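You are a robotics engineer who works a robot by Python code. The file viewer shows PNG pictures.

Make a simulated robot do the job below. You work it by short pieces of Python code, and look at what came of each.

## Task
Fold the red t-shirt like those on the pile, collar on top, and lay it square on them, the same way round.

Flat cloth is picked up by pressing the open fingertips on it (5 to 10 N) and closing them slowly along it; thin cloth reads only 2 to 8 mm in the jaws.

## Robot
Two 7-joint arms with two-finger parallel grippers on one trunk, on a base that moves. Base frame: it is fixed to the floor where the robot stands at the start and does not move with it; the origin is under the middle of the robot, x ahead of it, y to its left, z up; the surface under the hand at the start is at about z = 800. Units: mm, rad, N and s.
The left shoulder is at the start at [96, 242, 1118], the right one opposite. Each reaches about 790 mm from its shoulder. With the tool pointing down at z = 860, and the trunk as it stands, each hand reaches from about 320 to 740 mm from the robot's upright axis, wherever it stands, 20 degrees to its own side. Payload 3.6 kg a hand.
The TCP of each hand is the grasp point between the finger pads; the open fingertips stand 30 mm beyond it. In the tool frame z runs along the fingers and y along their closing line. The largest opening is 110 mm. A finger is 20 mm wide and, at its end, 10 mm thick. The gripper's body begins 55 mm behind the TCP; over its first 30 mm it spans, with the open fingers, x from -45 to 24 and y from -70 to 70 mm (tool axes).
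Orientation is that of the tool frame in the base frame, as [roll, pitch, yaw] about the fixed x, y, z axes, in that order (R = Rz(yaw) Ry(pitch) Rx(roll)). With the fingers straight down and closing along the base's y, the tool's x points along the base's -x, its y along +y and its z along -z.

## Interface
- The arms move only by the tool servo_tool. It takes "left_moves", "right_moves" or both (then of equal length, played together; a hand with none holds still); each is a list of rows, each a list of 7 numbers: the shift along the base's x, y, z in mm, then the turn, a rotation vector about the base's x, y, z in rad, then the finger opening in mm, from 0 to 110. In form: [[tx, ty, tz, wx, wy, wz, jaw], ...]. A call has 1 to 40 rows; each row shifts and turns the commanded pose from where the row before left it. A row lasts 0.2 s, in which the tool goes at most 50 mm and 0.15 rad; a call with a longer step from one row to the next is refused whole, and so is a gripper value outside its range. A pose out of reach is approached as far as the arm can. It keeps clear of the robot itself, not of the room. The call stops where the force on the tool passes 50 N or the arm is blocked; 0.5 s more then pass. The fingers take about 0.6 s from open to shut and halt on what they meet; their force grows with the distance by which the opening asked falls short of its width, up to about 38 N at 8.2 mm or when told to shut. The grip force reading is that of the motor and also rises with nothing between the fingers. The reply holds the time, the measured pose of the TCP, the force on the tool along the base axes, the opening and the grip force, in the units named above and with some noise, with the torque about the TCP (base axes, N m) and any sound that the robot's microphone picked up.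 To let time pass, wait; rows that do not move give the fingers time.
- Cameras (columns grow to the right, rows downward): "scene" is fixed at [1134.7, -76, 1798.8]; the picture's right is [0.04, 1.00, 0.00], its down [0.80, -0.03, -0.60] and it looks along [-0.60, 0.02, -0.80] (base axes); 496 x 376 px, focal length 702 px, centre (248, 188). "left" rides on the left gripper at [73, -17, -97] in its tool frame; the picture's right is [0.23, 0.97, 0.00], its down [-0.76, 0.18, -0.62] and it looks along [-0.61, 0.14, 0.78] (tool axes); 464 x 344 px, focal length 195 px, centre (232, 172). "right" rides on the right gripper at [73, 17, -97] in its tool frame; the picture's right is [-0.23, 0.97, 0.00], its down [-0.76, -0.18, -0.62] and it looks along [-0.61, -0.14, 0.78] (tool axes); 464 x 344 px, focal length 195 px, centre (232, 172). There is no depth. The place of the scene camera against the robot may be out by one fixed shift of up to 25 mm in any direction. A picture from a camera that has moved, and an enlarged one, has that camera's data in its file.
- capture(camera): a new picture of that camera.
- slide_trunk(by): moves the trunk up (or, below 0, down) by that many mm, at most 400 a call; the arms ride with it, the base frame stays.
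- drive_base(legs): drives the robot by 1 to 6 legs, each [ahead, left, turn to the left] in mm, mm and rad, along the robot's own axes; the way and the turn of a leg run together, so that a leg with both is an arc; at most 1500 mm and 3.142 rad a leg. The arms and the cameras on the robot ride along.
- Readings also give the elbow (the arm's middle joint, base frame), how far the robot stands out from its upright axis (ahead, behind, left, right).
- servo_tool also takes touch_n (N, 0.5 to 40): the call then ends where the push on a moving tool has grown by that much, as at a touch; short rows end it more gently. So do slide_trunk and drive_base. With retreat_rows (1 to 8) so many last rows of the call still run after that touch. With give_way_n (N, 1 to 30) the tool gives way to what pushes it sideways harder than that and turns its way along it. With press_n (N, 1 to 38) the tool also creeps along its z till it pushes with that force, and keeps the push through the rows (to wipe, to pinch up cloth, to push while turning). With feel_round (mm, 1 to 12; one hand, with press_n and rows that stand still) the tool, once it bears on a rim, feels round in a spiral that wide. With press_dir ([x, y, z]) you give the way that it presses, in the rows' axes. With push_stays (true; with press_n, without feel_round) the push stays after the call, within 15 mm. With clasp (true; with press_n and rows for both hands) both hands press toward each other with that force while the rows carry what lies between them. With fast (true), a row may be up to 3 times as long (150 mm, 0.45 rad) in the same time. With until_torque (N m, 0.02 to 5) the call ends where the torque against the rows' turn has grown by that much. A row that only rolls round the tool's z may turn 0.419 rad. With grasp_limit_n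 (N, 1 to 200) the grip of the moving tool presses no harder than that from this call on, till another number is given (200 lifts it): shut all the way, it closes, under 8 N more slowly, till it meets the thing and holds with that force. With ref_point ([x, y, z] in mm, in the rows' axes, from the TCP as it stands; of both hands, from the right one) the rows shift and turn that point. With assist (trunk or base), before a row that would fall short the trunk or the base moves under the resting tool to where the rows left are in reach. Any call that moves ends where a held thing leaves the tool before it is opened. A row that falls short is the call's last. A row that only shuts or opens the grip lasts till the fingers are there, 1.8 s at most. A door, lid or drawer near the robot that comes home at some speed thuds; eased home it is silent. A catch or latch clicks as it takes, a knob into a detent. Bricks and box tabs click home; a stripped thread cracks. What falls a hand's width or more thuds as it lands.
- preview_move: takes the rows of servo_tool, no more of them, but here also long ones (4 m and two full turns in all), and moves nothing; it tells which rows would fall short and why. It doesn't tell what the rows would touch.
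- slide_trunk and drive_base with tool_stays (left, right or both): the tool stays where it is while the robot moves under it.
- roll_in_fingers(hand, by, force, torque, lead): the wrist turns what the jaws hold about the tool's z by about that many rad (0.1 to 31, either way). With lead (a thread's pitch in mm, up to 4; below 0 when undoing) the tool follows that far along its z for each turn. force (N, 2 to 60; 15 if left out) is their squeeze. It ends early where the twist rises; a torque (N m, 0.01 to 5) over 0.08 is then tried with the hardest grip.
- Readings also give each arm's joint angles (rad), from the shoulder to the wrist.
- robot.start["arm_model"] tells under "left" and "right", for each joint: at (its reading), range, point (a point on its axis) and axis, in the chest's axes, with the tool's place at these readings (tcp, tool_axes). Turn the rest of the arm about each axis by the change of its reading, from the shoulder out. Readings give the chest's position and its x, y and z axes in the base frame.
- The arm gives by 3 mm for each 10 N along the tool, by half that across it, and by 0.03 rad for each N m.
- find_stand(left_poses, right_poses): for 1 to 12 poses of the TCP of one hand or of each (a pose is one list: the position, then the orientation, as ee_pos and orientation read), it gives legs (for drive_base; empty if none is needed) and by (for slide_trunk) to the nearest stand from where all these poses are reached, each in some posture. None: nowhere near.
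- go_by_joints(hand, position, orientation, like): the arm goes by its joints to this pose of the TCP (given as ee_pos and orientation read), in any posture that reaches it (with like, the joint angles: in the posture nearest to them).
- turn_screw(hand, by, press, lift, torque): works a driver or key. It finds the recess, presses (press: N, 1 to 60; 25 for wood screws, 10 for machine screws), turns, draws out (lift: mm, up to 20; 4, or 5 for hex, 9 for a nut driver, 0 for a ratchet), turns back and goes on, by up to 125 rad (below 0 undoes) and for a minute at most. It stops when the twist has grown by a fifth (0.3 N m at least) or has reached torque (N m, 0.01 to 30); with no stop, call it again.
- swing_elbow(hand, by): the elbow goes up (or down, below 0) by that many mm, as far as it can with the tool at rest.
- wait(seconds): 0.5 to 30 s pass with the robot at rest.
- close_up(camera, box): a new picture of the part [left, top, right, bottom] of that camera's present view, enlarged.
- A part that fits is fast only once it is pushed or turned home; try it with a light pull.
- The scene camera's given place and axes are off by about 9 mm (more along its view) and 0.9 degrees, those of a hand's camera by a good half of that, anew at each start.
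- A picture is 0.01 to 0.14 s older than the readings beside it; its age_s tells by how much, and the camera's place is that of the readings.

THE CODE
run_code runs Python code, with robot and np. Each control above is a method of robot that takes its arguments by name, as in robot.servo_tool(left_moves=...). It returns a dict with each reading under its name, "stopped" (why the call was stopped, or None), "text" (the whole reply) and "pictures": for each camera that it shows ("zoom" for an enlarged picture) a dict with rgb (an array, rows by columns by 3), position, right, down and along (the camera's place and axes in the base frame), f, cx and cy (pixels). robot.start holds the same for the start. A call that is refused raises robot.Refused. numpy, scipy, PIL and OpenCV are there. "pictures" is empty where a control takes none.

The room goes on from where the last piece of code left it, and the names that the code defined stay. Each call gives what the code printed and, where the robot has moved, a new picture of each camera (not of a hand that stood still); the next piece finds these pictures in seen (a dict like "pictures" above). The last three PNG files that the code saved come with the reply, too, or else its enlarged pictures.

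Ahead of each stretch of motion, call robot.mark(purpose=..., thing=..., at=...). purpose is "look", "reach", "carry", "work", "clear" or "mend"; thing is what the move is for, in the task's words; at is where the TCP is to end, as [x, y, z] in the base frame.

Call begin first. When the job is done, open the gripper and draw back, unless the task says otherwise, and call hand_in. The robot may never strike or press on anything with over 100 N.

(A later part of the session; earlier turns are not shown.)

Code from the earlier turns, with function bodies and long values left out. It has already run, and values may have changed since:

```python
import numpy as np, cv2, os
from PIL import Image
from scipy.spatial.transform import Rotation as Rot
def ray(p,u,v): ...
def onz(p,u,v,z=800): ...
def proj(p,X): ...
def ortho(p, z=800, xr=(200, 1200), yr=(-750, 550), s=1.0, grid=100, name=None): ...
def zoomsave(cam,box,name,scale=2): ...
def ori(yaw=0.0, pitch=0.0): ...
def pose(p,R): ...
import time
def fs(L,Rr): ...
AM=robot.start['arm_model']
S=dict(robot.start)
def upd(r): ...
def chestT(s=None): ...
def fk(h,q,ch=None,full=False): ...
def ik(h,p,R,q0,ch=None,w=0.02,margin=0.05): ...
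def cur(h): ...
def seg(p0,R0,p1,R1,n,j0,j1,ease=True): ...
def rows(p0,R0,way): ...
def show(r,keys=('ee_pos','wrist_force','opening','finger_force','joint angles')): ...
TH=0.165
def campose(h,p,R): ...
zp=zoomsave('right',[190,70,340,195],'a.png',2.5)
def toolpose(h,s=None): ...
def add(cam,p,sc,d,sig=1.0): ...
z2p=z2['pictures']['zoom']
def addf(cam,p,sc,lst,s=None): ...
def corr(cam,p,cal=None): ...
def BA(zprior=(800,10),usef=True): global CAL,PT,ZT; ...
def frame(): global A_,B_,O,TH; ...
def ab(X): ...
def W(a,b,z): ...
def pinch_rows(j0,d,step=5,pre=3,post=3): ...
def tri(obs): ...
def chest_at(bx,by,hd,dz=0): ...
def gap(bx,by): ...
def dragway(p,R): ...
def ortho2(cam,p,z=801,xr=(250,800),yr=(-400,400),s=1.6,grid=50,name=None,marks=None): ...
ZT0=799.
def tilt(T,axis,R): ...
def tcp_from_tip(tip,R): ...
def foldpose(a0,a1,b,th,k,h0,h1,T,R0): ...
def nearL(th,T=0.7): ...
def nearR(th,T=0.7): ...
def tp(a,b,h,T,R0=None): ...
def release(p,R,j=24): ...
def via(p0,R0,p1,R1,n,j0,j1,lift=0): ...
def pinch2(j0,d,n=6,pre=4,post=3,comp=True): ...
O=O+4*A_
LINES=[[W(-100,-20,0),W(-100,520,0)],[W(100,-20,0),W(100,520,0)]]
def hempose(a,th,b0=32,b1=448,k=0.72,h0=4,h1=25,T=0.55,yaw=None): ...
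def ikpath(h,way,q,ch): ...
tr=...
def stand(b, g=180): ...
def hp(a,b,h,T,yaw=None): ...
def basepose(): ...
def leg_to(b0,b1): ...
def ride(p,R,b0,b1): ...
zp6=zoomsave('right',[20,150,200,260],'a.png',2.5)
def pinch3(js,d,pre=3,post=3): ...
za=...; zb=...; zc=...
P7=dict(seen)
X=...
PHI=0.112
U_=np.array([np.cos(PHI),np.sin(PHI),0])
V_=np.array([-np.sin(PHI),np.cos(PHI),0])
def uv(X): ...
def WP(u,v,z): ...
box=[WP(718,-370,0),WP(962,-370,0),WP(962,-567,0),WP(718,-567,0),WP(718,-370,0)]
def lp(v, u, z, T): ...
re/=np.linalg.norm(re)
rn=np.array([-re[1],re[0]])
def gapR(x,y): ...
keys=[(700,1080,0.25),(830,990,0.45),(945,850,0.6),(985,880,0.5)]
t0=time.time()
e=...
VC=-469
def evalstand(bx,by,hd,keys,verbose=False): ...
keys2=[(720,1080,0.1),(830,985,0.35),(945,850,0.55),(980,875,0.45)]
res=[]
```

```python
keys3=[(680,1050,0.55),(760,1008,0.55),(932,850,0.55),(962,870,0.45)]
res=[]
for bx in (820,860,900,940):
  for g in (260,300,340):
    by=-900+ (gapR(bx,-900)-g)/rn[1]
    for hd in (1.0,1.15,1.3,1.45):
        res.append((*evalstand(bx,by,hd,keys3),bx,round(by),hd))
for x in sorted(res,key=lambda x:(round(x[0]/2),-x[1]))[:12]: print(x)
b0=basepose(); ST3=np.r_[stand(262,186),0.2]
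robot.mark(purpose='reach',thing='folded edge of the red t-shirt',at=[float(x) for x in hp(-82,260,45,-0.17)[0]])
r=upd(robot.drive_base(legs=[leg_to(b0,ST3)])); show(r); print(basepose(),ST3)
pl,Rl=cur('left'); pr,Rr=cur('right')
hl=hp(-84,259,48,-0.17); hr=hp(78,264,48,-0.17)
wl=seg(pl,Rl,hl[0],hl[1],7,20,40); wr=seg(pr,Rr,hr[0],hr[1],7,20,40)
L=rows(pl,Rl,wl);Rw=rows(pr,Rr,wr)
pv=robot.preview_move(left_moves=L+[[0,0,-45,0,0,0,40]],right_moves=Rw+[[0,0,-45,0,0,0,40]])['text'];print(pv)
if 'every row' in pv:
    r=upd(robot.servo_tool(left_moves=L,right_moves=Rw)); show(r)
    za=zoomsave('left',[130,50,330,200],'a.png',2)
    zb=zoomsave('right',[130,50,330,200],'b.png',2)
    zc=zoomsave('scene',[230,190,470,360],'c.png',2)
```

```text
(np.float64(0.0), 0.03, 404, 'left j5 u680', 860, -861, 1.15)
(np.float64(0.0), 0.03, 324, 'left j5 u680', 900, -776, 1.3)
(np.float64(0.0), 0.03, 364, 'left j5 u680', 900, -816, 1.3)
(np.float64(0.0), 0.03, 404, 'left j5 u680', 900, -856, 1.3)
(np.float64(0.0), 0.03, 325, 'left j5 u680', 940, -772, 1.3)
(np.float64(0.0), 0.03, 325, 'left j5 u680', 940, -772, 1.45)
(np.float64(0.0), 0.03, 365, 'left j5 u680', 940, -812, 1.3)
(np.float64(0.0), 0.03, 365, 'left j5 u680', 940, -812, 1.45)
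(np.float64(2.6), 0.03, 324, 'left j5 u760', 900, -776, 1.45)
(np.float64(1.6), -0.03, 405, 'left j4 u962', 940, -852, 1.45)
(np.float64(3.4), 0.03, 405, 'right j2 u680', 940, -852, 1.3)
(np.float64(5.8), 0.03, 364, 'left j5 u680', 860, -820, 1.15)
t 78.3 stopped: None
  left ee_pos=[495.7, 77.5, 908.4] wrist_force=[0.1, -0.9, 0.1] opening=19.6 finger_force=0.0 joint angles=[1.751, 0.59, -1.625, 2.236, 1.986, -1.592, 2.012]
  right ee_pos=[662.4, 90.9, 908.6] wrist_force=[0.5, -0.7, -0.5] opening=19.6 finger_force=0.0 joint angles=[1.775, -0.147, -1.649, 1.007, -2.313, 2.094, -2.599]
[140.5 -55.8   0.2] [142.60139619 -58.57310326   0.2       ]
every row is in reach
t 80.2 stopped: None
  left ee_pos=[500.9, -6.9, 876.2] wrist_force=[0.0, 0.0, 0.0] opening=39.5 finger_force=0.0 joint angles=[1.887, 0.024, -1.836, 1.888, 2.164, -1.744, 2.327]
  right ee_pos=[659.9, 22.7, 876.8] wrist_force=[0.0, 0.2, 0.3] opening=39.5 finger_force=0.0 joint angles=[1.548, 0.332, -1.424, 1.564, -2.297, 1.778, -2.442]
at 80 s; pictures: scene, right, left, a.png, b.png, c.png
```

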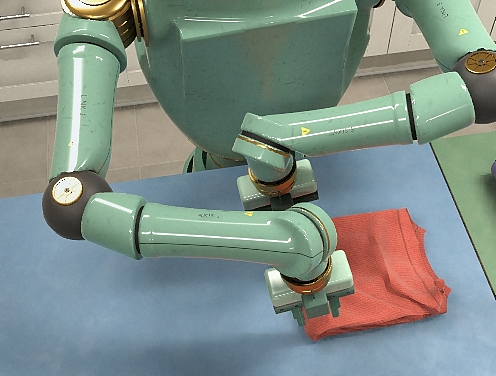

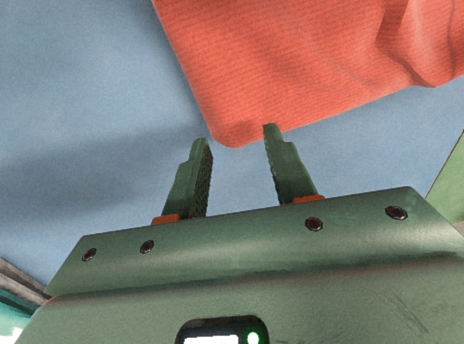

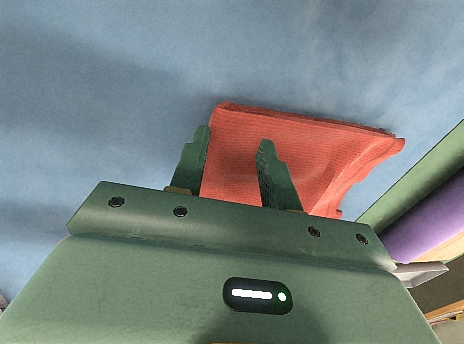

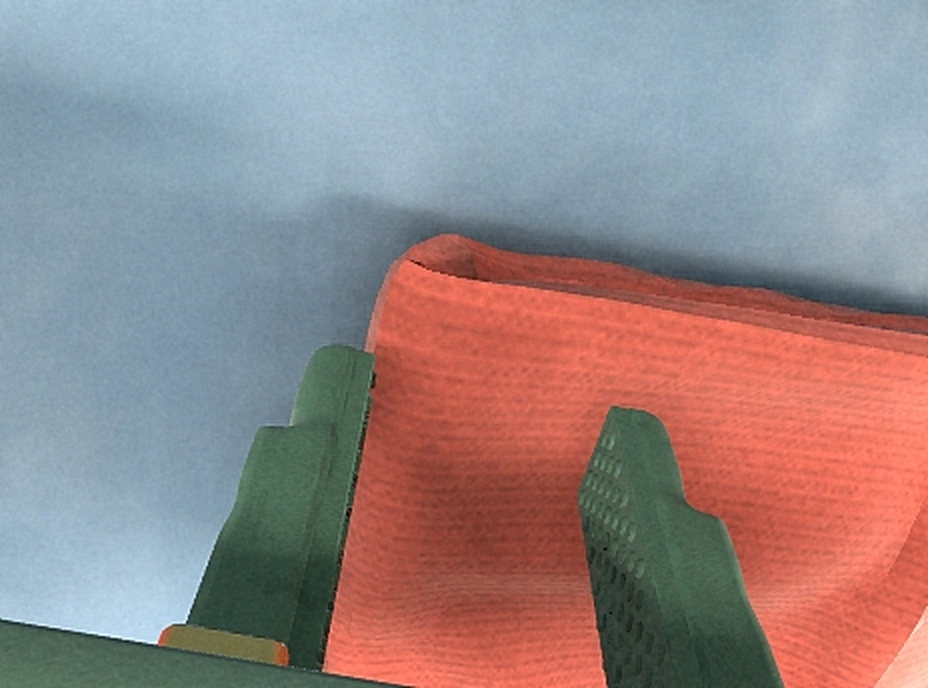

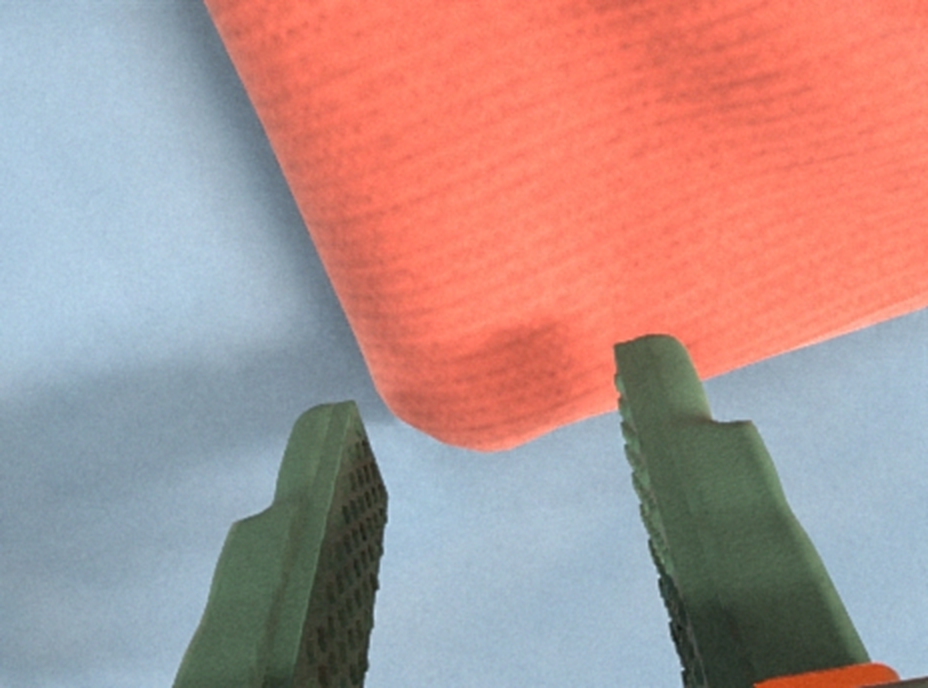

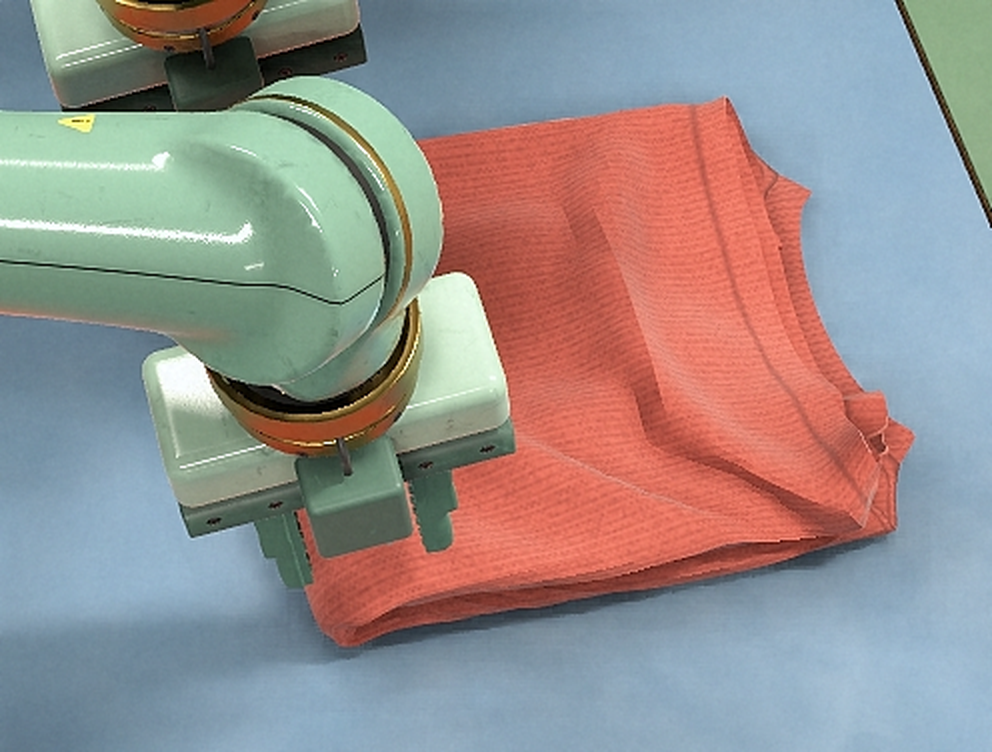

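```python
for z in (803,810,818):
    print(z,'L',[np.round(ab(onz(corr('left',za),u/2,v/2,z)),1).tolist() for u,v in[(366,345),(385,280),(450,234),(412,262),(620,298)]])
    print(z,'R',[np.round(ab(onz(corr('right',zb),u/2,v/2,z)),1).tolist() for u,v in[(385,405),(340,300),(210,10),(490,451),(610,412)]])
for h in('left','right'):
    p,R=cur(h); print(h,ab(p+30*R.as_matrix()[:,2]))
```

```text
803 L [[-76.3, 246.0], [-91.6, 247.7], [-103.4, 259.2], [-96.4, 252.6], [-95.6, 299.9]]
803 R [[90.2, 249.8], [65.5, 248.1], [13.5, 243.7], [109.0, 269.1], [108.4, 297.7]]
810 L [[-79.9, 245.0], [-94.6, 246.6], [-105.9, 257.7], [-99.1, 251.3], [-98.4, 296.8]]
810 R [[86.7, 250.2], [62.9, 248.6], [13.0, 244.4], [104.7, 268.7], [104.1, 296.2]]
818 L [[-83.9, 243.8], [-98.0, 245.3], [-108.8, 255.9], [-102.3, 249.8], [-101.6, 293.2]]
818 R [[82.6, 250.7], [60.0, 249.1], [12.5, 245.1], [99.8, 268.3], [99.2, 294.5]]
left [-84.11239116 262.18028312]
right [ 77.65039876 266.79848892]
at 80 s; pictures: none, as the robot has not moved
```

```python
pl,Rl=cur('left'); pr,Rr=cur('right')
hl=hp(-84,258,13,-0.17); hr=hp(81,263,13,-0.17)
wl=seg(pl,Rl,hl[0],hl[1],4,40,36); wr=seg(pr,Rr,hr[0],hr[1],4,40,36)
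robot.mark(purpose='reach',thing='pinch the folded edge of the red t-shirt',at=[float(x) for x in hl[0]-[0,0,9]])
r=upd(robot.servo_tool(left_moves=rows(pl,Rl,wl),right_moves=rows(pr,Rr,wr))); show(r)
dn=[[0,0,-2,0,0,0,36]]*7
r=upd(robot.servo_tool(left_moves=dn,right_moves=dn,touch_n=4)); show(r)
for h in('left','right'):
    p,R=cur(h); t=p+30*R.as_matrix()[:,2]; print(h,ab(t),t[2])
za=zoomsave('left',[160,80,320,200],'a.png',2)
zb=zoomsave('right',[160,80,320,200],'b.png',2)
zc=zoomsave('scene',[270,290,370,360],'c.png',2)
```

```text
t 81.4 stopped: None
  left ee_pos=[501.9, -11.3, 841.3] wrist_force=[0.2, 0.1, 0.5] opening=36.8 finger_force=0.0 joint angles=[1.799, 0.0, -1.871, 1.841, 2.079, -1.738, 2.327]
  right ee_pos=[663.8, 19.4, 841.7] wrist_force=[0.0, 0.0, 0.6] opening=36.8 finger_force=0.5 joint angles=[1.477, 0.33, -1.426, 1.527, -2.337, 1.733, -2.459]
t 83.2 stopped: stopped in row 7 (right hand): the force on the tool changed by as much as was asked; the commanded pose now lies on the row's line, as far along as the tool got
  left ee_pos=[501.9, -12.1, 832.7] wrist_force=[0.2, -0.2, 3.1] opening=36.8 finger_force=0.5 joint angles=[1.782, -0.007, -1.883, 1.831, 2.056, -1.73, 2.323]
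  right ee_pos=[663.6, 19.7, 834.3] wrist_force=[0.1, 0.1, 3.4] opening=36.8 finger_force=0.3 joint angles=[1.464, 0.326, -1.433, 1.518, -2.339, 1.714, -2.456]
left [-83.8736867  257.18360741] 803.150882176995
right [ 80.78431499 263.31834275] 804.7303919711808
at 83 s; pictures: scene, right, left, a.png, b.png, c.png
```

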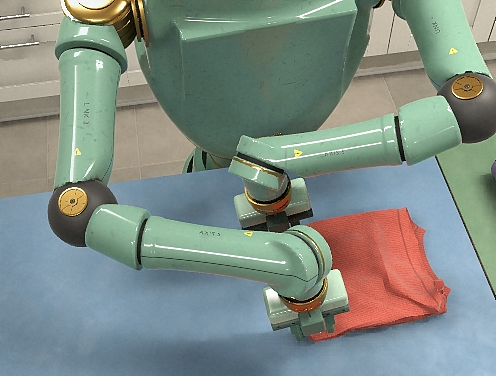

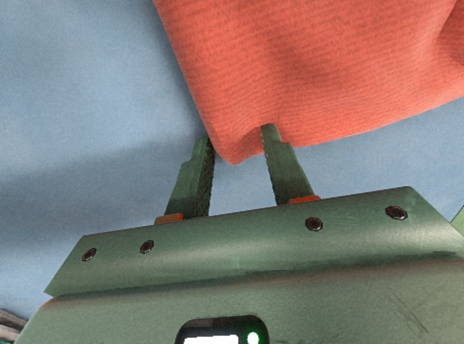

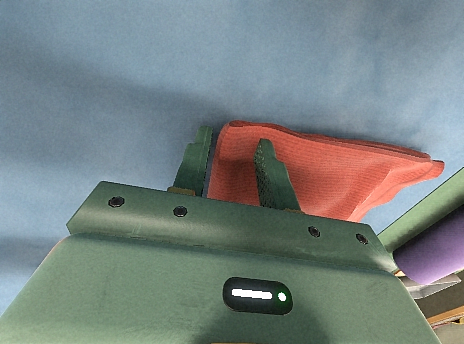

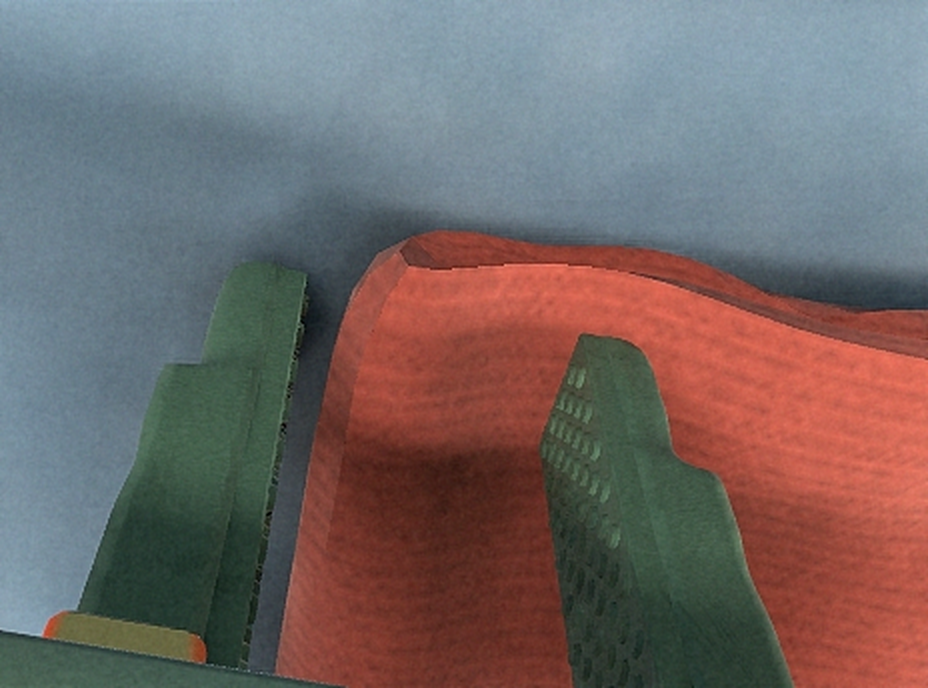

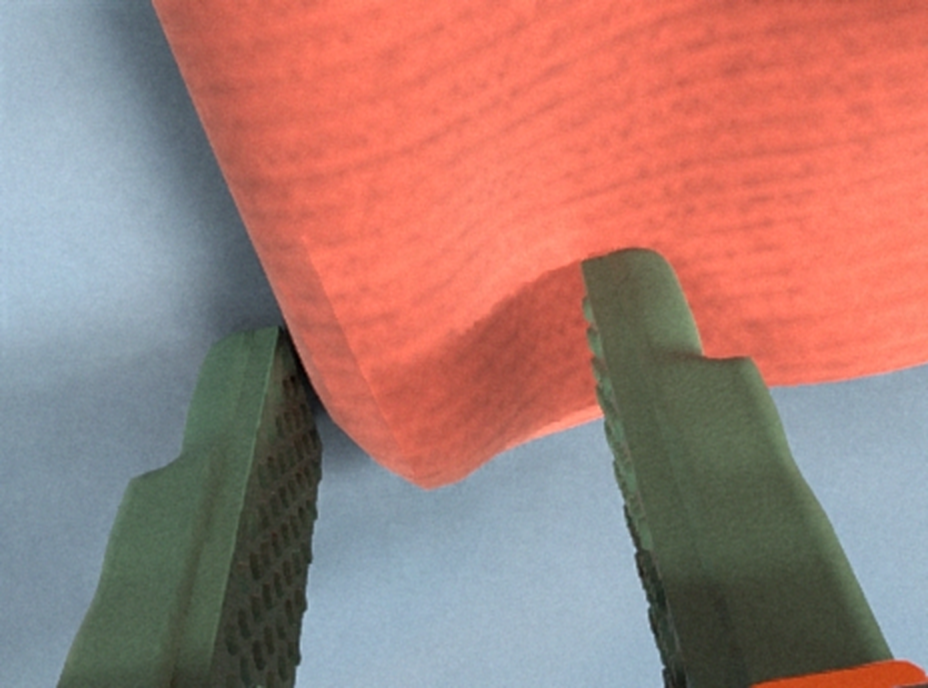

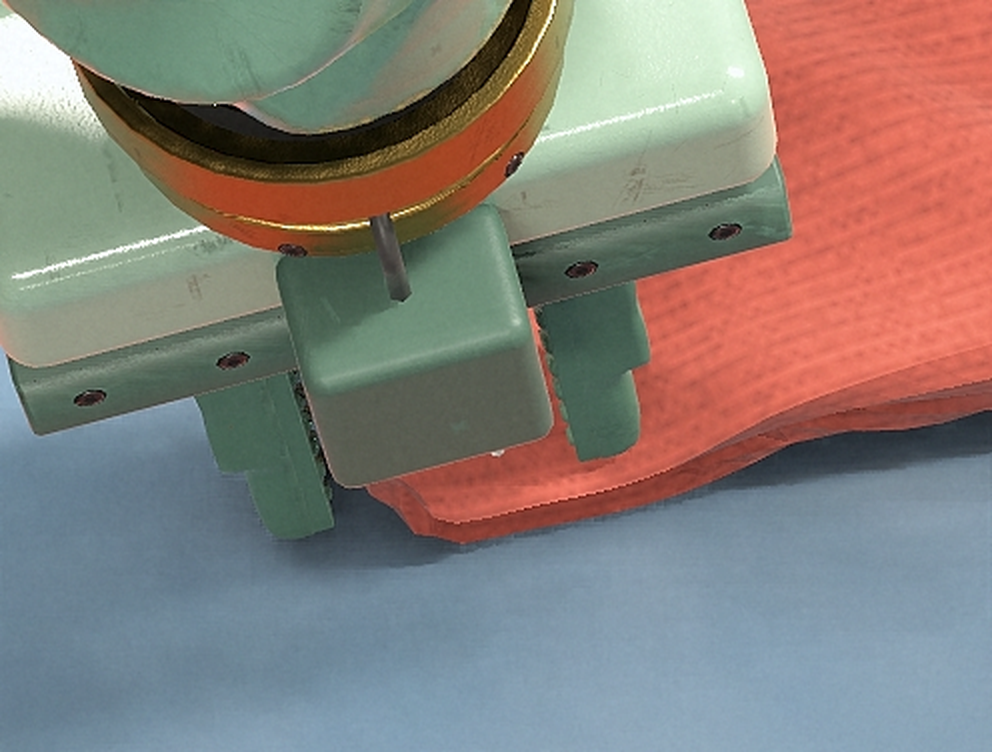

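```python
def pinch4(js,d,pre=3,post=4,jend=9):
    out=[[0,0,0,0,0,0,float(js[0])]]*pre
    for a,b in zip(js[:-1],js[1:]):
        k=max(a-max(b,jend),0)/2
        out.append([float(d[0]*k),float(d[1]*k),float(d[2]*k),0,0,0,float(b)])
    return out+[[0,0,0,0,0,0,0]]*post
d=B_+np.array([0,0,0.1])
js=[36,31,26,21,16,11,6,0]
r=upd(robot.servo_tool(left_moves=pinch4(js,d),right_moves=pinch4(js,d),press_n=7)); show(r)
for h in('left','right'):
    p,R=cur(h); t=p+30*R.as_matrix()[:,2]; print(h,ab(t),t[2])
za=zoomsave('left',[160,80,320,200],'a.png',2)
zb=zoomsave('right',[160,80,320,200],'b.png',2)
zc=zoomsave('scene',[270,290,370,360],'c.png',2)
```

```text
t 90.9 stopped: None
  left ee_pos=[499.7, 1.6, 834.9] wrist_force=[2.1, -1.3, 6.6] opening=7.0 finger_force=33.6 joint angles=[1.794, 0.037, -1.89, 1.878, 2.046, -1.717, 2.325]
  right ee_pos=[661.6, 32.4, 836.0] wrist_force=[-1.1, -1.9, 6.9] opening=8.4 finger_force=15.6 joint angles=[1.471, 0.29, -1.436, 1.491, -2.337, 1.712, -2.445]
left [-83.88188834 271.00009804] 805.3406370740878
right [ 80.8488721 276.2635703] 806.4457743975378
at 91 s; pictures: scene, right, left, a.png, b.png, c.png
```

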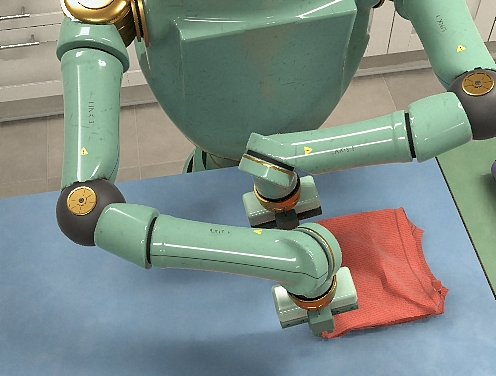

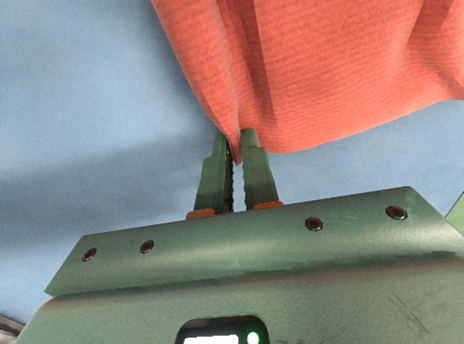

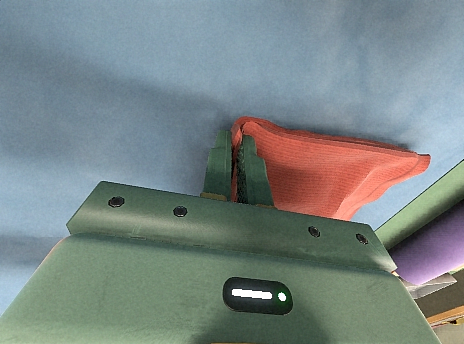

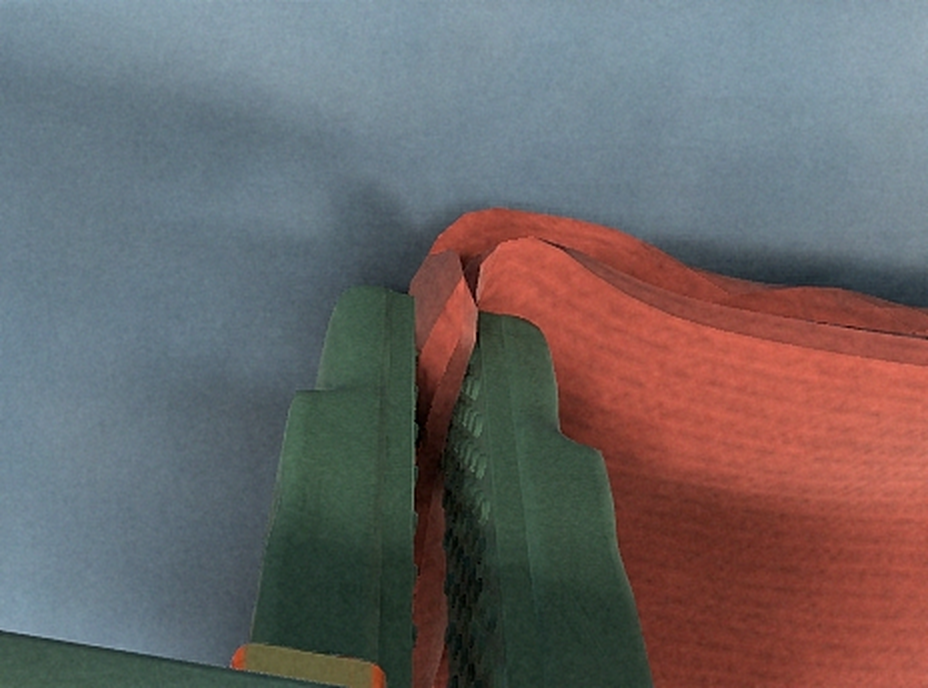

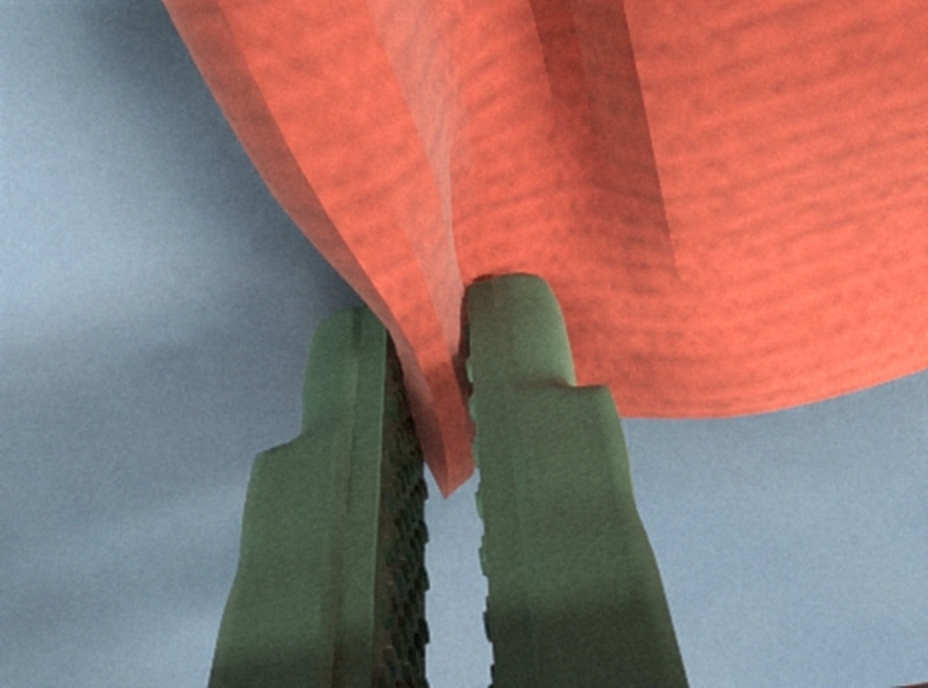

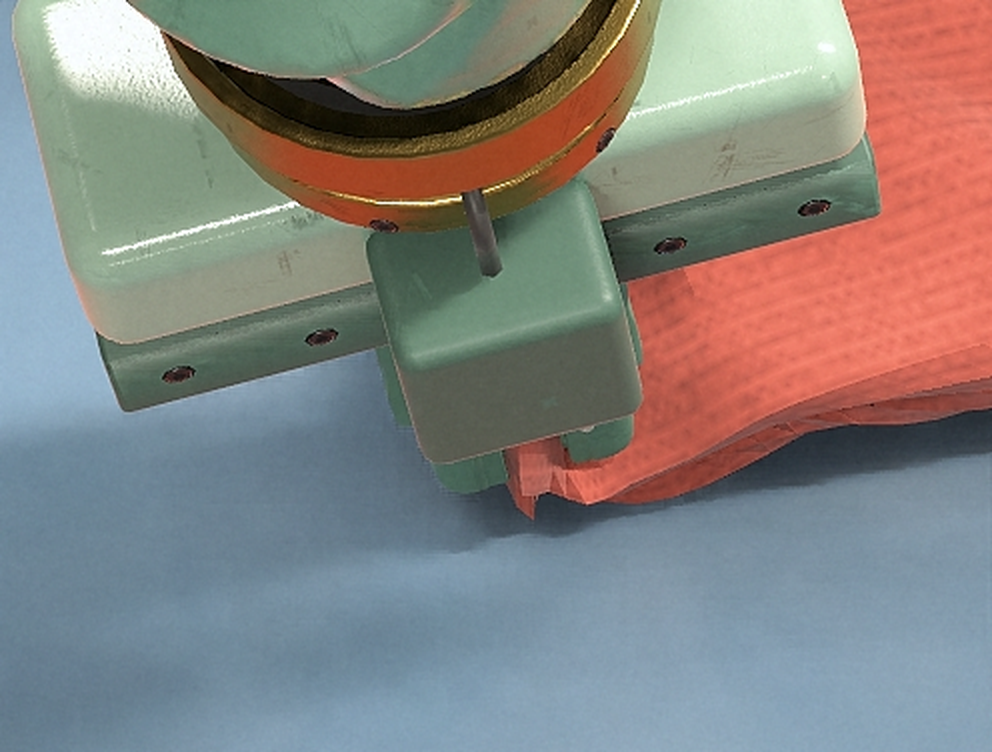

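```python
HS=82.4
def pair(C,g,T,skew=0.0,dz=0.0,j=0):
    e=np.array([np.cos(g),np.sin(g),0]); n=np.array([-np.sin(g),np.cos(g),0]); R=tilt(-T,e,ori(g))
    C=np.array(C,float); off=e*HS+n*skew+np.array([0,0,dz])
    return (tcp_from_tip(C-off,R),R,j),(tcp_from_tip(C+off,R),R,j)
def split(w): return [a for a,b in w],[b for a,b in w]
lift=[(273.6,11,-0.17,2.6,0),(275,22,-0.15,2.6,0),(280,42,-0.12,2.5,0),(287,68,-0.08,2.3,-0.5),(296,98,-0.04,2,-1),(306,130,0,1.5,-1.5),(315,160,0.03,1,-2),(323,188,0.06,0.5,-2.5),(329,213,0.08,0,-2.5),(333,234,0.1,0,-2.5),(335,251,0.12,0,-2.5),(336,262,0.13,0,-2.5)]
WLIFT=[pair(W(-1.5,b,ZT0+h),TH,T,sk,dz) for b,h,T,sk,dz in lift]
GF=PHI-np.pi/2
def plan(ST,b0,u0=675,z0=1062,T0=0.5,n=16,bulge=30):
    C0=W(-1.5,336,ZT0+262); C1,_=ride(WP(u0,VC,z0),Rot.identity(),ST,b0); g1=GF+b0[2]-ST[2]
    fw=np.array([np.cos(b0[2]),np.sin(b0[2]),0]); out=[]
    for i in range(1,n+1):
        s=i/n; s=0.4*s+0.6*(1-np.cos(np.pi*s))/2
        out.append(pair(C0+(C1-C0)*s+fw*bulge*np.sin(np.pi*s),TH+(g1-TH)*s,0.13+(T0-0.13)*s,0,-2.5))
    return out
lay=[(705,1020,.5),(745,1008,.5),(790,995,.52),(835,962,.55),(872,930,.55),(905,890,.55),(932,850,.55),(955,858,.5),(975,885,.42)]
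def toframe(w,ST,b0): return [tuple((*ride(p,R,ST,b0),j) for p,R,j in x) for x in w]
b0=basepose(); pl,Rl=cur('left'); pr,Rr=cur('right')
for ST in [(900,-816,1.3),(900,-840,1.25),(880,-840,1.2),(920,-830,1.35),(860,-850,1.15),(940,-812,1.4)]:
    w=WLIFT+plan(ST,b0)+toframe([pair(WP(u,VC,z),GF,T) for u,z,T in lay],ST,b0)
    wl,wr=split(w)
    print(ST,round(gapR(*ST[:2])),robot.preview_move(left_moves=rows(pl,Rl,wl),right_moves=rows(pr,Rr,wr))['text'][:600],'\n')
```

```text
(900, -816, 1.3) 300 left hand would fall short: row 18, 19, 20, 21, 22, 23, 24, 25, 26, 27, 28, 29, 30, 31, 32, 33, 34 (row 18: joint 5 at its end (1 is at the shoulder); short by 24.0 mm and 0.175 rad; the last pose is in reach with the trunk moved by -100.0 mm; with assist the robot looks for a place from which the rows are in reach)
right hand would fall short: row 25, 26, 27 (row 25: the arm would meet the other arm; short by 16.0 mm and 0.087 rad; the last pose is in reach with the trunk moved by 50.0 mm; with assist the robot looks for a place from which the rows are in reach) 

(900, -840, 1.25) 324 left hand would fall short: row 18, 19, 20, 21, 22, 23, 24, 25, 26, 27, 28, 29, 30, 31, 32, 33, 34 (row 18: joint 5 at its end (1 is at the shoulder); short by 26.0 mm and 0.175 rad; another posture of the arm reaches the last pose; with assist the robot looks for a place from which the rows are in reach)
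right hand would fall short: row 24, 25, 26, 27, 29 (row 24: the arm would meet the other arm; short by 26.0 mm and 0.14 rad; the last pose is in reach with the trunk moved by 50.0 mm; with assist the robot looks for a place from which the rows are in reach) 

(880, -840, 1.2) 321 left hand would fall short: row 18, 19, 20, 21, 22, 23, 24, 25, 26, 27, 28, 29, 30, 31, 32, 33, 34 (row 18: joint 5 at its end (1 is at the shoulder); short by 26.0 mm and 0.175 rad; another posture of the arm reaches the last pose; with assist the robot looks for a place from which the rows are in reach)
right hand would fall short: row 24, 25, 26, 27, 28, 29, 30 (row 24: the arm would meet the other arm; short by 31.0 mm and 0.157 rad; the last pose is in reach with the trunk moved by 50.0 mm; with assist the robot looks for a place from which the rows are in reach) 

(920, -830, 1.35) 316 left hand would fall short: row 18, 19, 20, 21, 22, 23, 24, 25, 26, 27, 28, 29, 30, 31, 32, 33, 34 (row 18: joint 5 at its end (1 is at the shoulder); short by 27.0 mm and 0.175 rad; the last pose is in reach with the trunk moved by -100.0 mm; with assist the robot looks for a place from which the rows are in reach)
right hand would fall short: row 25, 26, 27, 28, 29 (row 25: the arm would meet the other arm; short by 12.0 mm and 0.07 rad; the last pose is in reach with the trunk moved by 50.0 mm; with assist the robot looks for a place from which the rows are in reach) 

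(860, -850, 1.15) 329 left hand would fall short: row 18, 19, 20, 21, 22, 23, 24, 25, 26, 27, 28, 29, 30, 31, 32, 33, 34 (row 18: joint 5 at its end (1 is at the shoulder); short by 23.0 mm and 0.157 rad; another posture of the arm reaches the last pose; with assist the robot looks for a place from which the rows are in reach)
right hand would fall short: row 24, 25, 26, 27, 28, 29, 30 (row 24: the arm would meet the other arm; short by 25.0 mm and 0.14 rad; another posture of the arm reaches the last pose; with assist the robot looks for a place from which the rows are in reach) 

(940, -812, 1.4) 300 left hand would fall short: row 18, 19, 20, 21, 22, 23, 24, 25, 26, 27, 28, 29, 30, 31, 32, 33, 34 (row 18: joint 5 at its end (1 is at the shoulder); short by 27.0 mm and 0.192 rad; the last pose is in reach with the trunk moved by -100.0 mm; with assist the robot looks for a place from which the rows are in reach)
right hand would fall short: row 25, 26, 27 (row 25: the arm would meet the other arm; short by 19.0 mm and 0.105 rad; the last pose is in reach with the trunk moved by 100.0 mm; with assist the robot looks for a place from which the rows are in reach)
at 91 s; pictures: scene
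```

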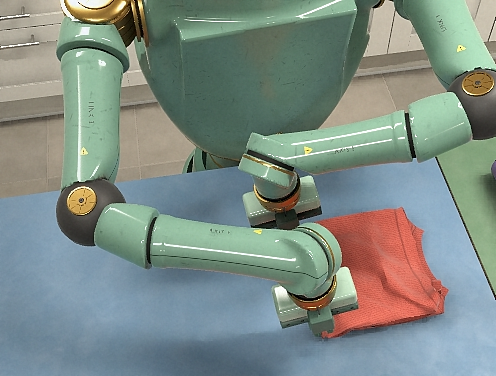

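```python
import re as _re
def short(t): return ' | '.join(_re.sub(r'; (the last pose|another posture|no clear).*','',l) for l in t.split('\n'))
lift=[(273.6,11,-0.17,2.6,0),(275,22,-0.16,2.6,0),(280,42,-0.14,2.5,0),(287,68,-0.11,2.3,-0.5),(296,98,-0.08,2,-1),(306,130,-0.05,1.5,-1.5),(315,160,-0.03,1,-2),(323,188,-0.01,0.5,-2.5),(329,213,0,0,-2.5),(333,234,0,0,-2.5),(335,249,0,0,-2.5),(336,256,0,0,-2.5)]
WLIFT=[pair(W(-1.5,b,ZT0+h),TH,T,sk,dz) for b,h,T,sk,dz in lift]
def plan(ST,b0,u0,z0,T0,n=16,bulge=30):
    C0=W(-1.5,336,ZT0+256); C1,_=ride(WP(u0,VC,z0),Rot.identity(),ST,b0); g1=GF+b0[2]-ST[2]
    fw=np.array([np.cos(b0[2]),np.sin(b0[2]),0]); out=[]
    for i in range(1,n+1):
        s=i/n; s=0.4*s+0.6*(1-np.cos(np.pi*s))/2
        out.append(pair(C0+(C1-C0)*s+fw*bulge*np.sin(np.pi*s),TH+(g1-TH)*s,T0*s*s,0,-2.5))
    return out
for u0,T0 in [(690,0.1),(750,0.05)]:
  lay=[(u0+15,1025,T0+.03),(u0+35 if u0>700 else 745,1008,T0+.08),(805,990,.22),(840,962,.3),(872,930,.38),(905,890,.47),(932,850,.55),(955,858,.5),(975,885,.42)]
  for ST in [(820,-825,1.1),(880,-818,1.25),(840,-820,1.2),(800,-830,1.05),(860,-800,1.3),(900,-816,1.3)]:
    w=WLIFT+plan(ST,b0,u0,1055,T0)+toframe([pair(WP(u,VC,z),GF,T) for u,z,T in lay],ST,b0)
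    wl,wr=split(w)
    print(u0,ST,round(gapR(*ST[:2])),short(robot.preview_move(left_moves=rows(pl,Rl,wl),right_moves=rows(pr,Rr,wr))['text']),'\n')
```

```text
690 (820, -825, 1.1) 300 right hand would fall short: row 28 (row 28: joint 2 at its end (1 is at the shoulder); short by 16.0 mm and 0.07 rad 

690 (880, -818, 1.25) 300 right hand would fall short: row 27, 28 (row 27: joint 2 at its end (1 is at the shoulder); short by 11.0 mm and 0.052 rad 

690 (840, -820, 1.2) 297 every row is in reach 

690 (800, -830, 1.05) 303 right hand would fall short: row 28 (row 28: joint 2 at its end (1 is at the shoulder); short by 16.0 mm and 0.07 rad 

690 (860, -800, 1.3) 280 every row is in reach 

690 (900, -816, 1.3) 300 right hand would fall short: row 27, 28, 29 (row 27: joint 2 at its end (1 is at the shoulder); short by 15.0 mm and 0.07 rad 

750 (820, -825, 1.1) 300 every row is in reach 

750 (880, -818, 1.25) 300 every row is in reach 

750 (840, -820, 1.2) 297 every row is in reach 

750 (800, -830, 1.05) 303 every row is in reach 

750 (860, -800, 1.3) 280 every row is in reach 

750 (900, -816, 1.3) 300 every row is in reach
at 91 s; pictures: scene
```

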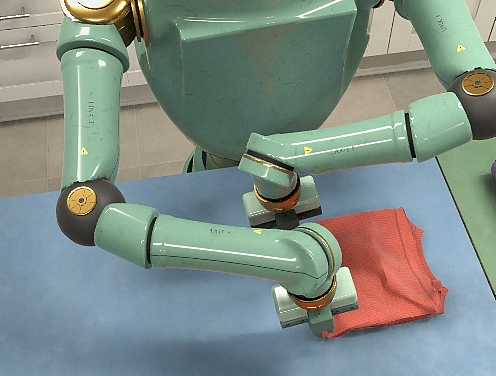

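```python
wl,wr=split(WLIFT)
robot.mark(purpose='carry',thing='folded red t-shirt to the pile',at=[float(x) for x in pair(WP(932,VC,850),GF,0.55)[0][0]])
r=upd(robot.servo_tool(left_moves=rows(pl,Rl,wl),right_moves=rows(pr,Rr,wr))); show(r)
za=zoomsave('left',[110,20,350,200],'a.png',2)
zb=zoomsave('right',[110,20,350,200],'b.png',2)
zc=zoomsave('scene',[230,130,496,340],'c.png',2)
```

```text
t 93.9 stopped: None
  left ee_pos=[488.2, 72.4, 1084.6] wrist_force=[0.5, 0.6, -0.7] opening=7.0 finger_force=33.1 joint angles=[2.302, 0.438, -1.559, 2.053, 2.698, -1.89, 2.171]
  right ee_pos=[651.8, 97.8, 1080.2] wrist_force=[-0.2, 0.4, -0.1] opening=7.3 finger_force=12.7 joint angles=[2.077, -0.054, -1.491, 1.068, -2.119, 2.208, -2.712]
at 95 s; pictures: scene, right, left, a.png, b.png, c.png
```

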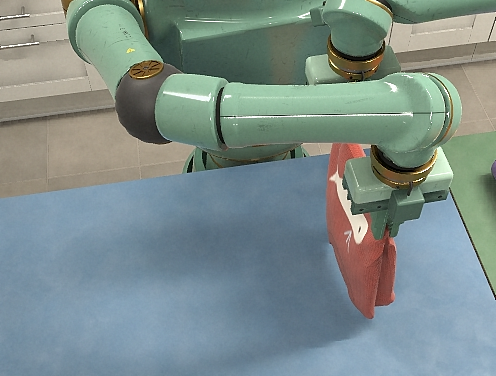

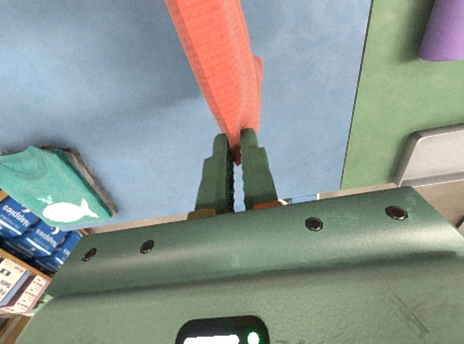

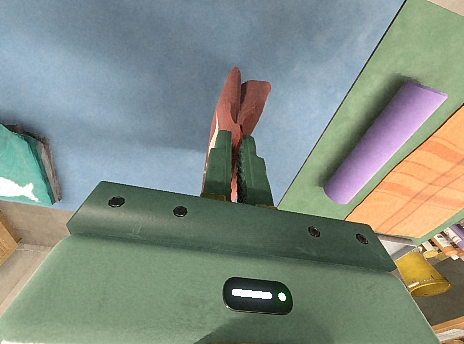

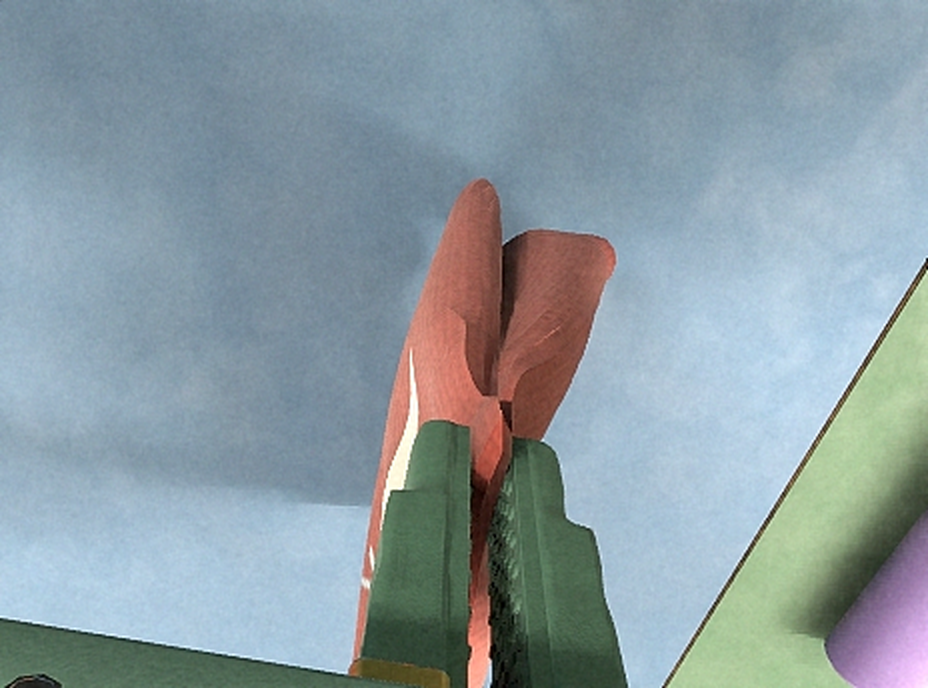

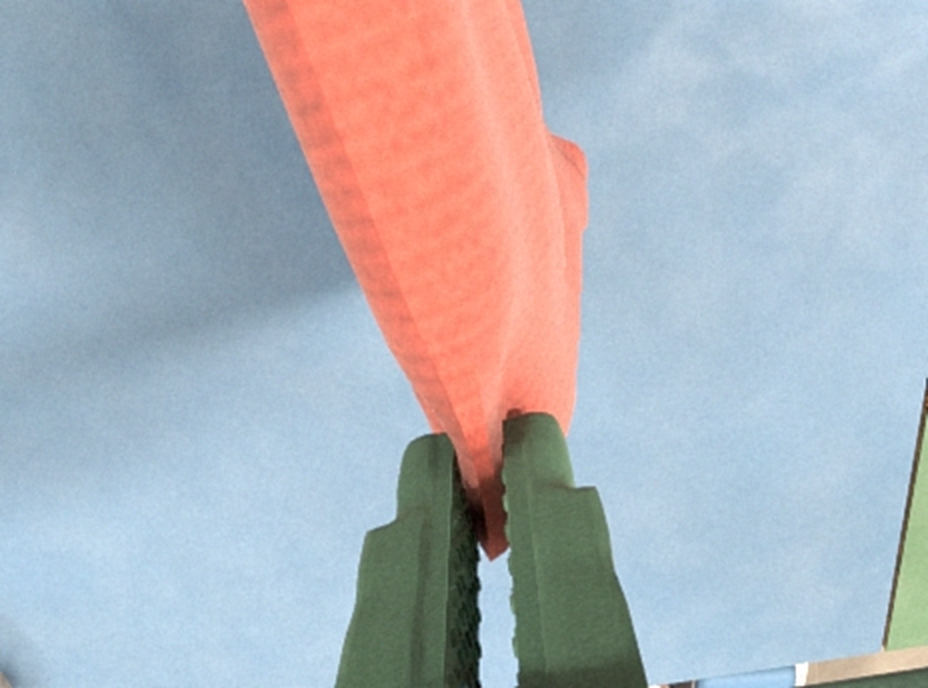

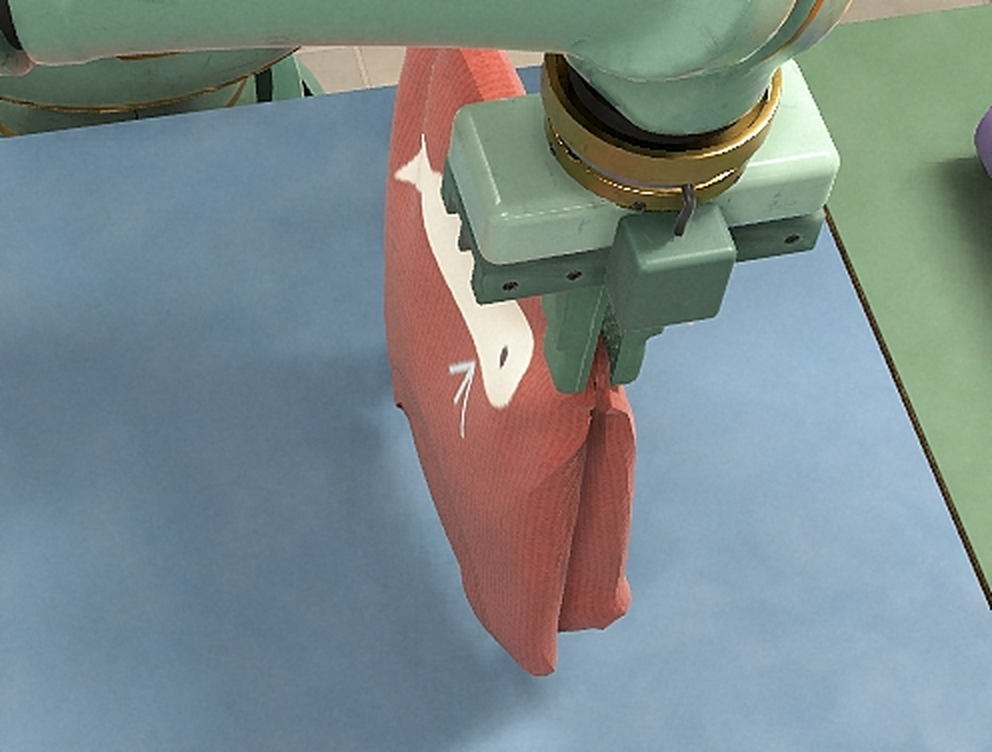

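```python
def ona(cam,p,u,v,a):
    o,d=ray(corr(cam,p),u,v); t=(a-(o-O)@A_)/(d@A_); X=o+d*t; return np.round(np.r_[ab(X),X[2]])
for n,(u,v),as_ in [('far shoulder',(545,674),(90,100)),('far hem',(605,627),(80,90,100)),('near collar tip',(398,405),(-58,-100))]:
    print(n,[ona('scene',zc,u/2,v/2,a).tolist() for a in as_])
ST=np.array([845,-814,1.25]); b0=basepose(); pl,Rl=cur('left'); pr,Rr=cur('right')
lay=[(705,1025,.13),(745,1008,.18),(805,990,.22),(840,962,.3),(872,930,.38),(905,890,.47),(932,850,.55),(955,858,.5),(975,885,.42)]
wturn=plan(ST,b0,690,1058,0.1,n=22)
for dx,dy in [(0,0),(12,0),(-12,0),(0,12),(0,-12)]:
    w=wturn+toframe([pair(WP(u,VC,z),GF,T) for u,z,T in lay],ST+[dx,dy,0],b0); wl,wr=split(w)
    print(dx,dy,short(robot.preview_move(left_moves=rows(pl,Rl,wl),right_moves=rows(pr,Rr,wr))['text']))
print([np.round(x[0][0]).tolist() for x in wturn[::3]],[np.round(x[1][0]).tolist() for x in wturn[::3]])
```

```text
far shoulder [[90.0, 353.0, 825.0], [100.0, 347.0, 847.0]]
far hem [[80.0, 381.0, 838.0], [90.0, 375.0, 860.0], [100.0, 368.0, 881.0]]
near collar tip [[-58.0, 330.0, 816.0], [-100.0, 347.0, 745.0]]
0 0 every row is in reach
12 0 every row is in reach
-12 0 every row is in reach
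0 12 every row is in reach
0 -12 every row is in reach
[[488.0, 79.0, 1088.0], [486.0, 119.0, 1088.0], [492.0, 175.0, 1088.0], [506.0, 232.0, 1089.0], [522.0, 274.0, 1089.0], [530.0, 293.0, 1090.0], [529.0, 297.0, 1090.0], [524.0, 295.0, 1090.0]] [[652.0, 96.0, 1083.0], [649.0, 92.0, 1083.0], [632.0, 89.0, 1083.0], [593.0, 92.0, 1084.0], [534.0, 109.0, 1084.0], [470.0, 140.0, 1085.0], [420.0, 173.0, 1085.0], [391.0, 197.0, 1085.0]]
at 95 s; pictures: scene
```

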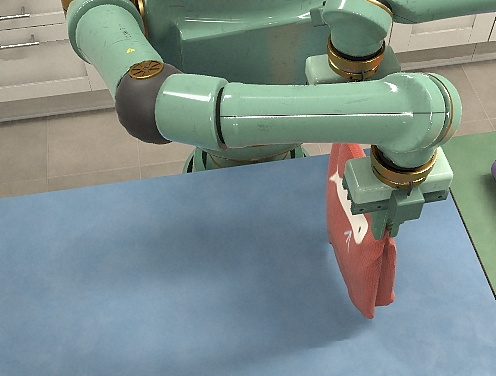

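```python
wl,wr=split(wturn)
r=upd(robot.servo_tool(left_moves=rows(pl,Rl,wl),right_moves=rows(pr,Rr,wr))); show(r); print(r['text'].split('stands out')[1][:40])
Pt=robot.capture(camera='scene')['pictures']['scene']; Image.fromarray(Pt['rgb']).resize((992,752),Image.LANCZOS).save('a.png')
def simlegs(b,legs,n=10):
    out=[]; b=np.array(b,float)
    for l in legs:
        for i in range(n):
            h=b[2]+l[2]/n/2; b=b+np.array([np.cos(h)*l[0]-np.sin(h)*l[1],np.sin(h)*l[0]+np.cos(h)*l[1],l[2]])/n; out.append(b)
    return np.array(out)
b0=basepose()
WPs=[b0,np.array([15,-520,0.25]),np.array([135,-850,0.6]),np.array([440,-955,0.95]),ST]
legs=[leg_to(a,b) for a,b in zip(WPs[:-1],WPs[1:])]
tr=simlegs(b0,legs); C=(cur('left')[0]+cur('right')[0])/2
print(np.round(legs,2)); print('min dist to corner',np.linalg.norm(tr[:,:2]-PT['TR'][:2],axis=1).min())
print([np.round(uv(ride(C,Rot.identity(),b0,b)[0])).tolist() for b in tr[3::4]])
```

```text
Traceback (most recent call last):
  File "code59", line 3, in <module>
    r=upd(robot.servo_tool(left_moves=rows(pl,Rl,wl),right_moves=rows(pr,Rr,wr))); show(r); print(r['text'].split('stands out')[1][:40])
          ~~~~~~~~~~~~~~~~^^^^^^^^^^^^^^^^^^^^^^^^^^^^^^^^^^^^^^^^^^^^^^^^^^^^^^
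Refused: row 9 steps farther than a row can; nothing moved
at 95 s; pictures: scene
```

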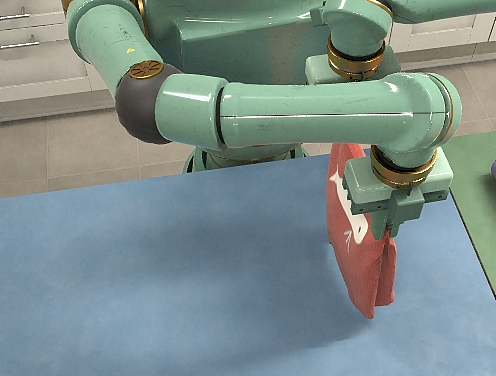

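```python
b0=basepose(); pl,Rl=cur('left'); pr,Rr=cur('right')
wturn=plan(ST,b0,690,1058,0.1,n=27)
wl,wr=split(wturn); L=rows(pl,Rl,wl);Rw=rows(pr,Rr,wr)
print(max(np.linalg.norm(x[3:6]) for x in L+Rw),max(np.linalg.norm(x[:3]) for x in L+Rw))
pv=robot.preview_move(left_moves=L,right_moves=Rw)['text'];print(pv)
if 'every row' in pv:
    r=upd(robot.servo_tool(left_moves=L,right_moves=Rw)); show(r); print(r['stands out'])
    Pt=robot.capture(camera='scene')['pictures']['scene']; Image.fromarray(Pt['rgb']).resize((992,752),Image.LANCZOS).save('a.png')
def simlegs(b,legs,n=10):
    out=[]; b=np.array(b,float)
    for l in legs:
        for i in range(n):
            h=b[2]+l[2]/n/2; b=b+np.array([np.cos(h)*l[0]-np.sin(h)*l[1],np.sin(h)*l[0]+np.cos(h)*l[1],l[2]])/n; out.append(b)
    return np.array(out)
b0=basepose()
WPs=[b0,np.array([15,-520,0.25]),np.array([135,-850,0.6]),np.array([440,-955,0.95]),ST]
legs=[leg_to(a,b) for a,b in zip(WPs[:-1],WPs[1:])]
tr=simlegs(b0,legs); C=(cur('left')[0]+cur('right')[0])/2
print(np.round(legs,2)); print('min dist to corner',np.linalg.norm(tr[:,:2]-PT['TR'][:2],axis=1).min())
print([np.round(uv(ride(C,Rot.identity(),b0,b)[0])).tolist() for b in tr[3::4]])
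```

```text
0.1325494489212321 19.314738124814657
every row is in reach
t 100.8 stopped: None
  left ee_pos=[524.1, 294.2, 1088.8] wrist_force=[-0.2, 0.0, -0.4] opening=6.3 finger_force=30.5 joint angles=[2.272, 0.934, -1.655, 1.923, 2.826, -2.361, -0.813]
  right ee_pos=[391.1, 196.9, 1085.3] wrist_force=[0.6, 0.6, -0.2] opening=7.0 finger_force=9.3 joint angles=[2.061, -0.408, -1.26, 1.396, -2.054, 2.107, 0.714]
[540.0, 270.0, 540.0, 310.0]
[[-2.2593e+02 -4.2454e+02  5.0000e-02]
 [-2.6880e+01 -3.5191e+02  3.5000e-01]
 [ 1.4517e+02 -2.8991e+02  3.5000e-01]
 [ 3.1053e+02 -2.9810e+02  3.0000e-01]]
min dist to corner 350.7677325857711
[[404.0, 22.0], [328.0, -151.0], [278.0, -285.0], [261.0, -382.0], [258.0, -481.0], [313.0, -522.0], [374.0, -554.0], [465.0, -555.0], [582.0, -519.0], [693.0, -469.0]]
at 101 s; pictures: scene, right, left, a.png
```

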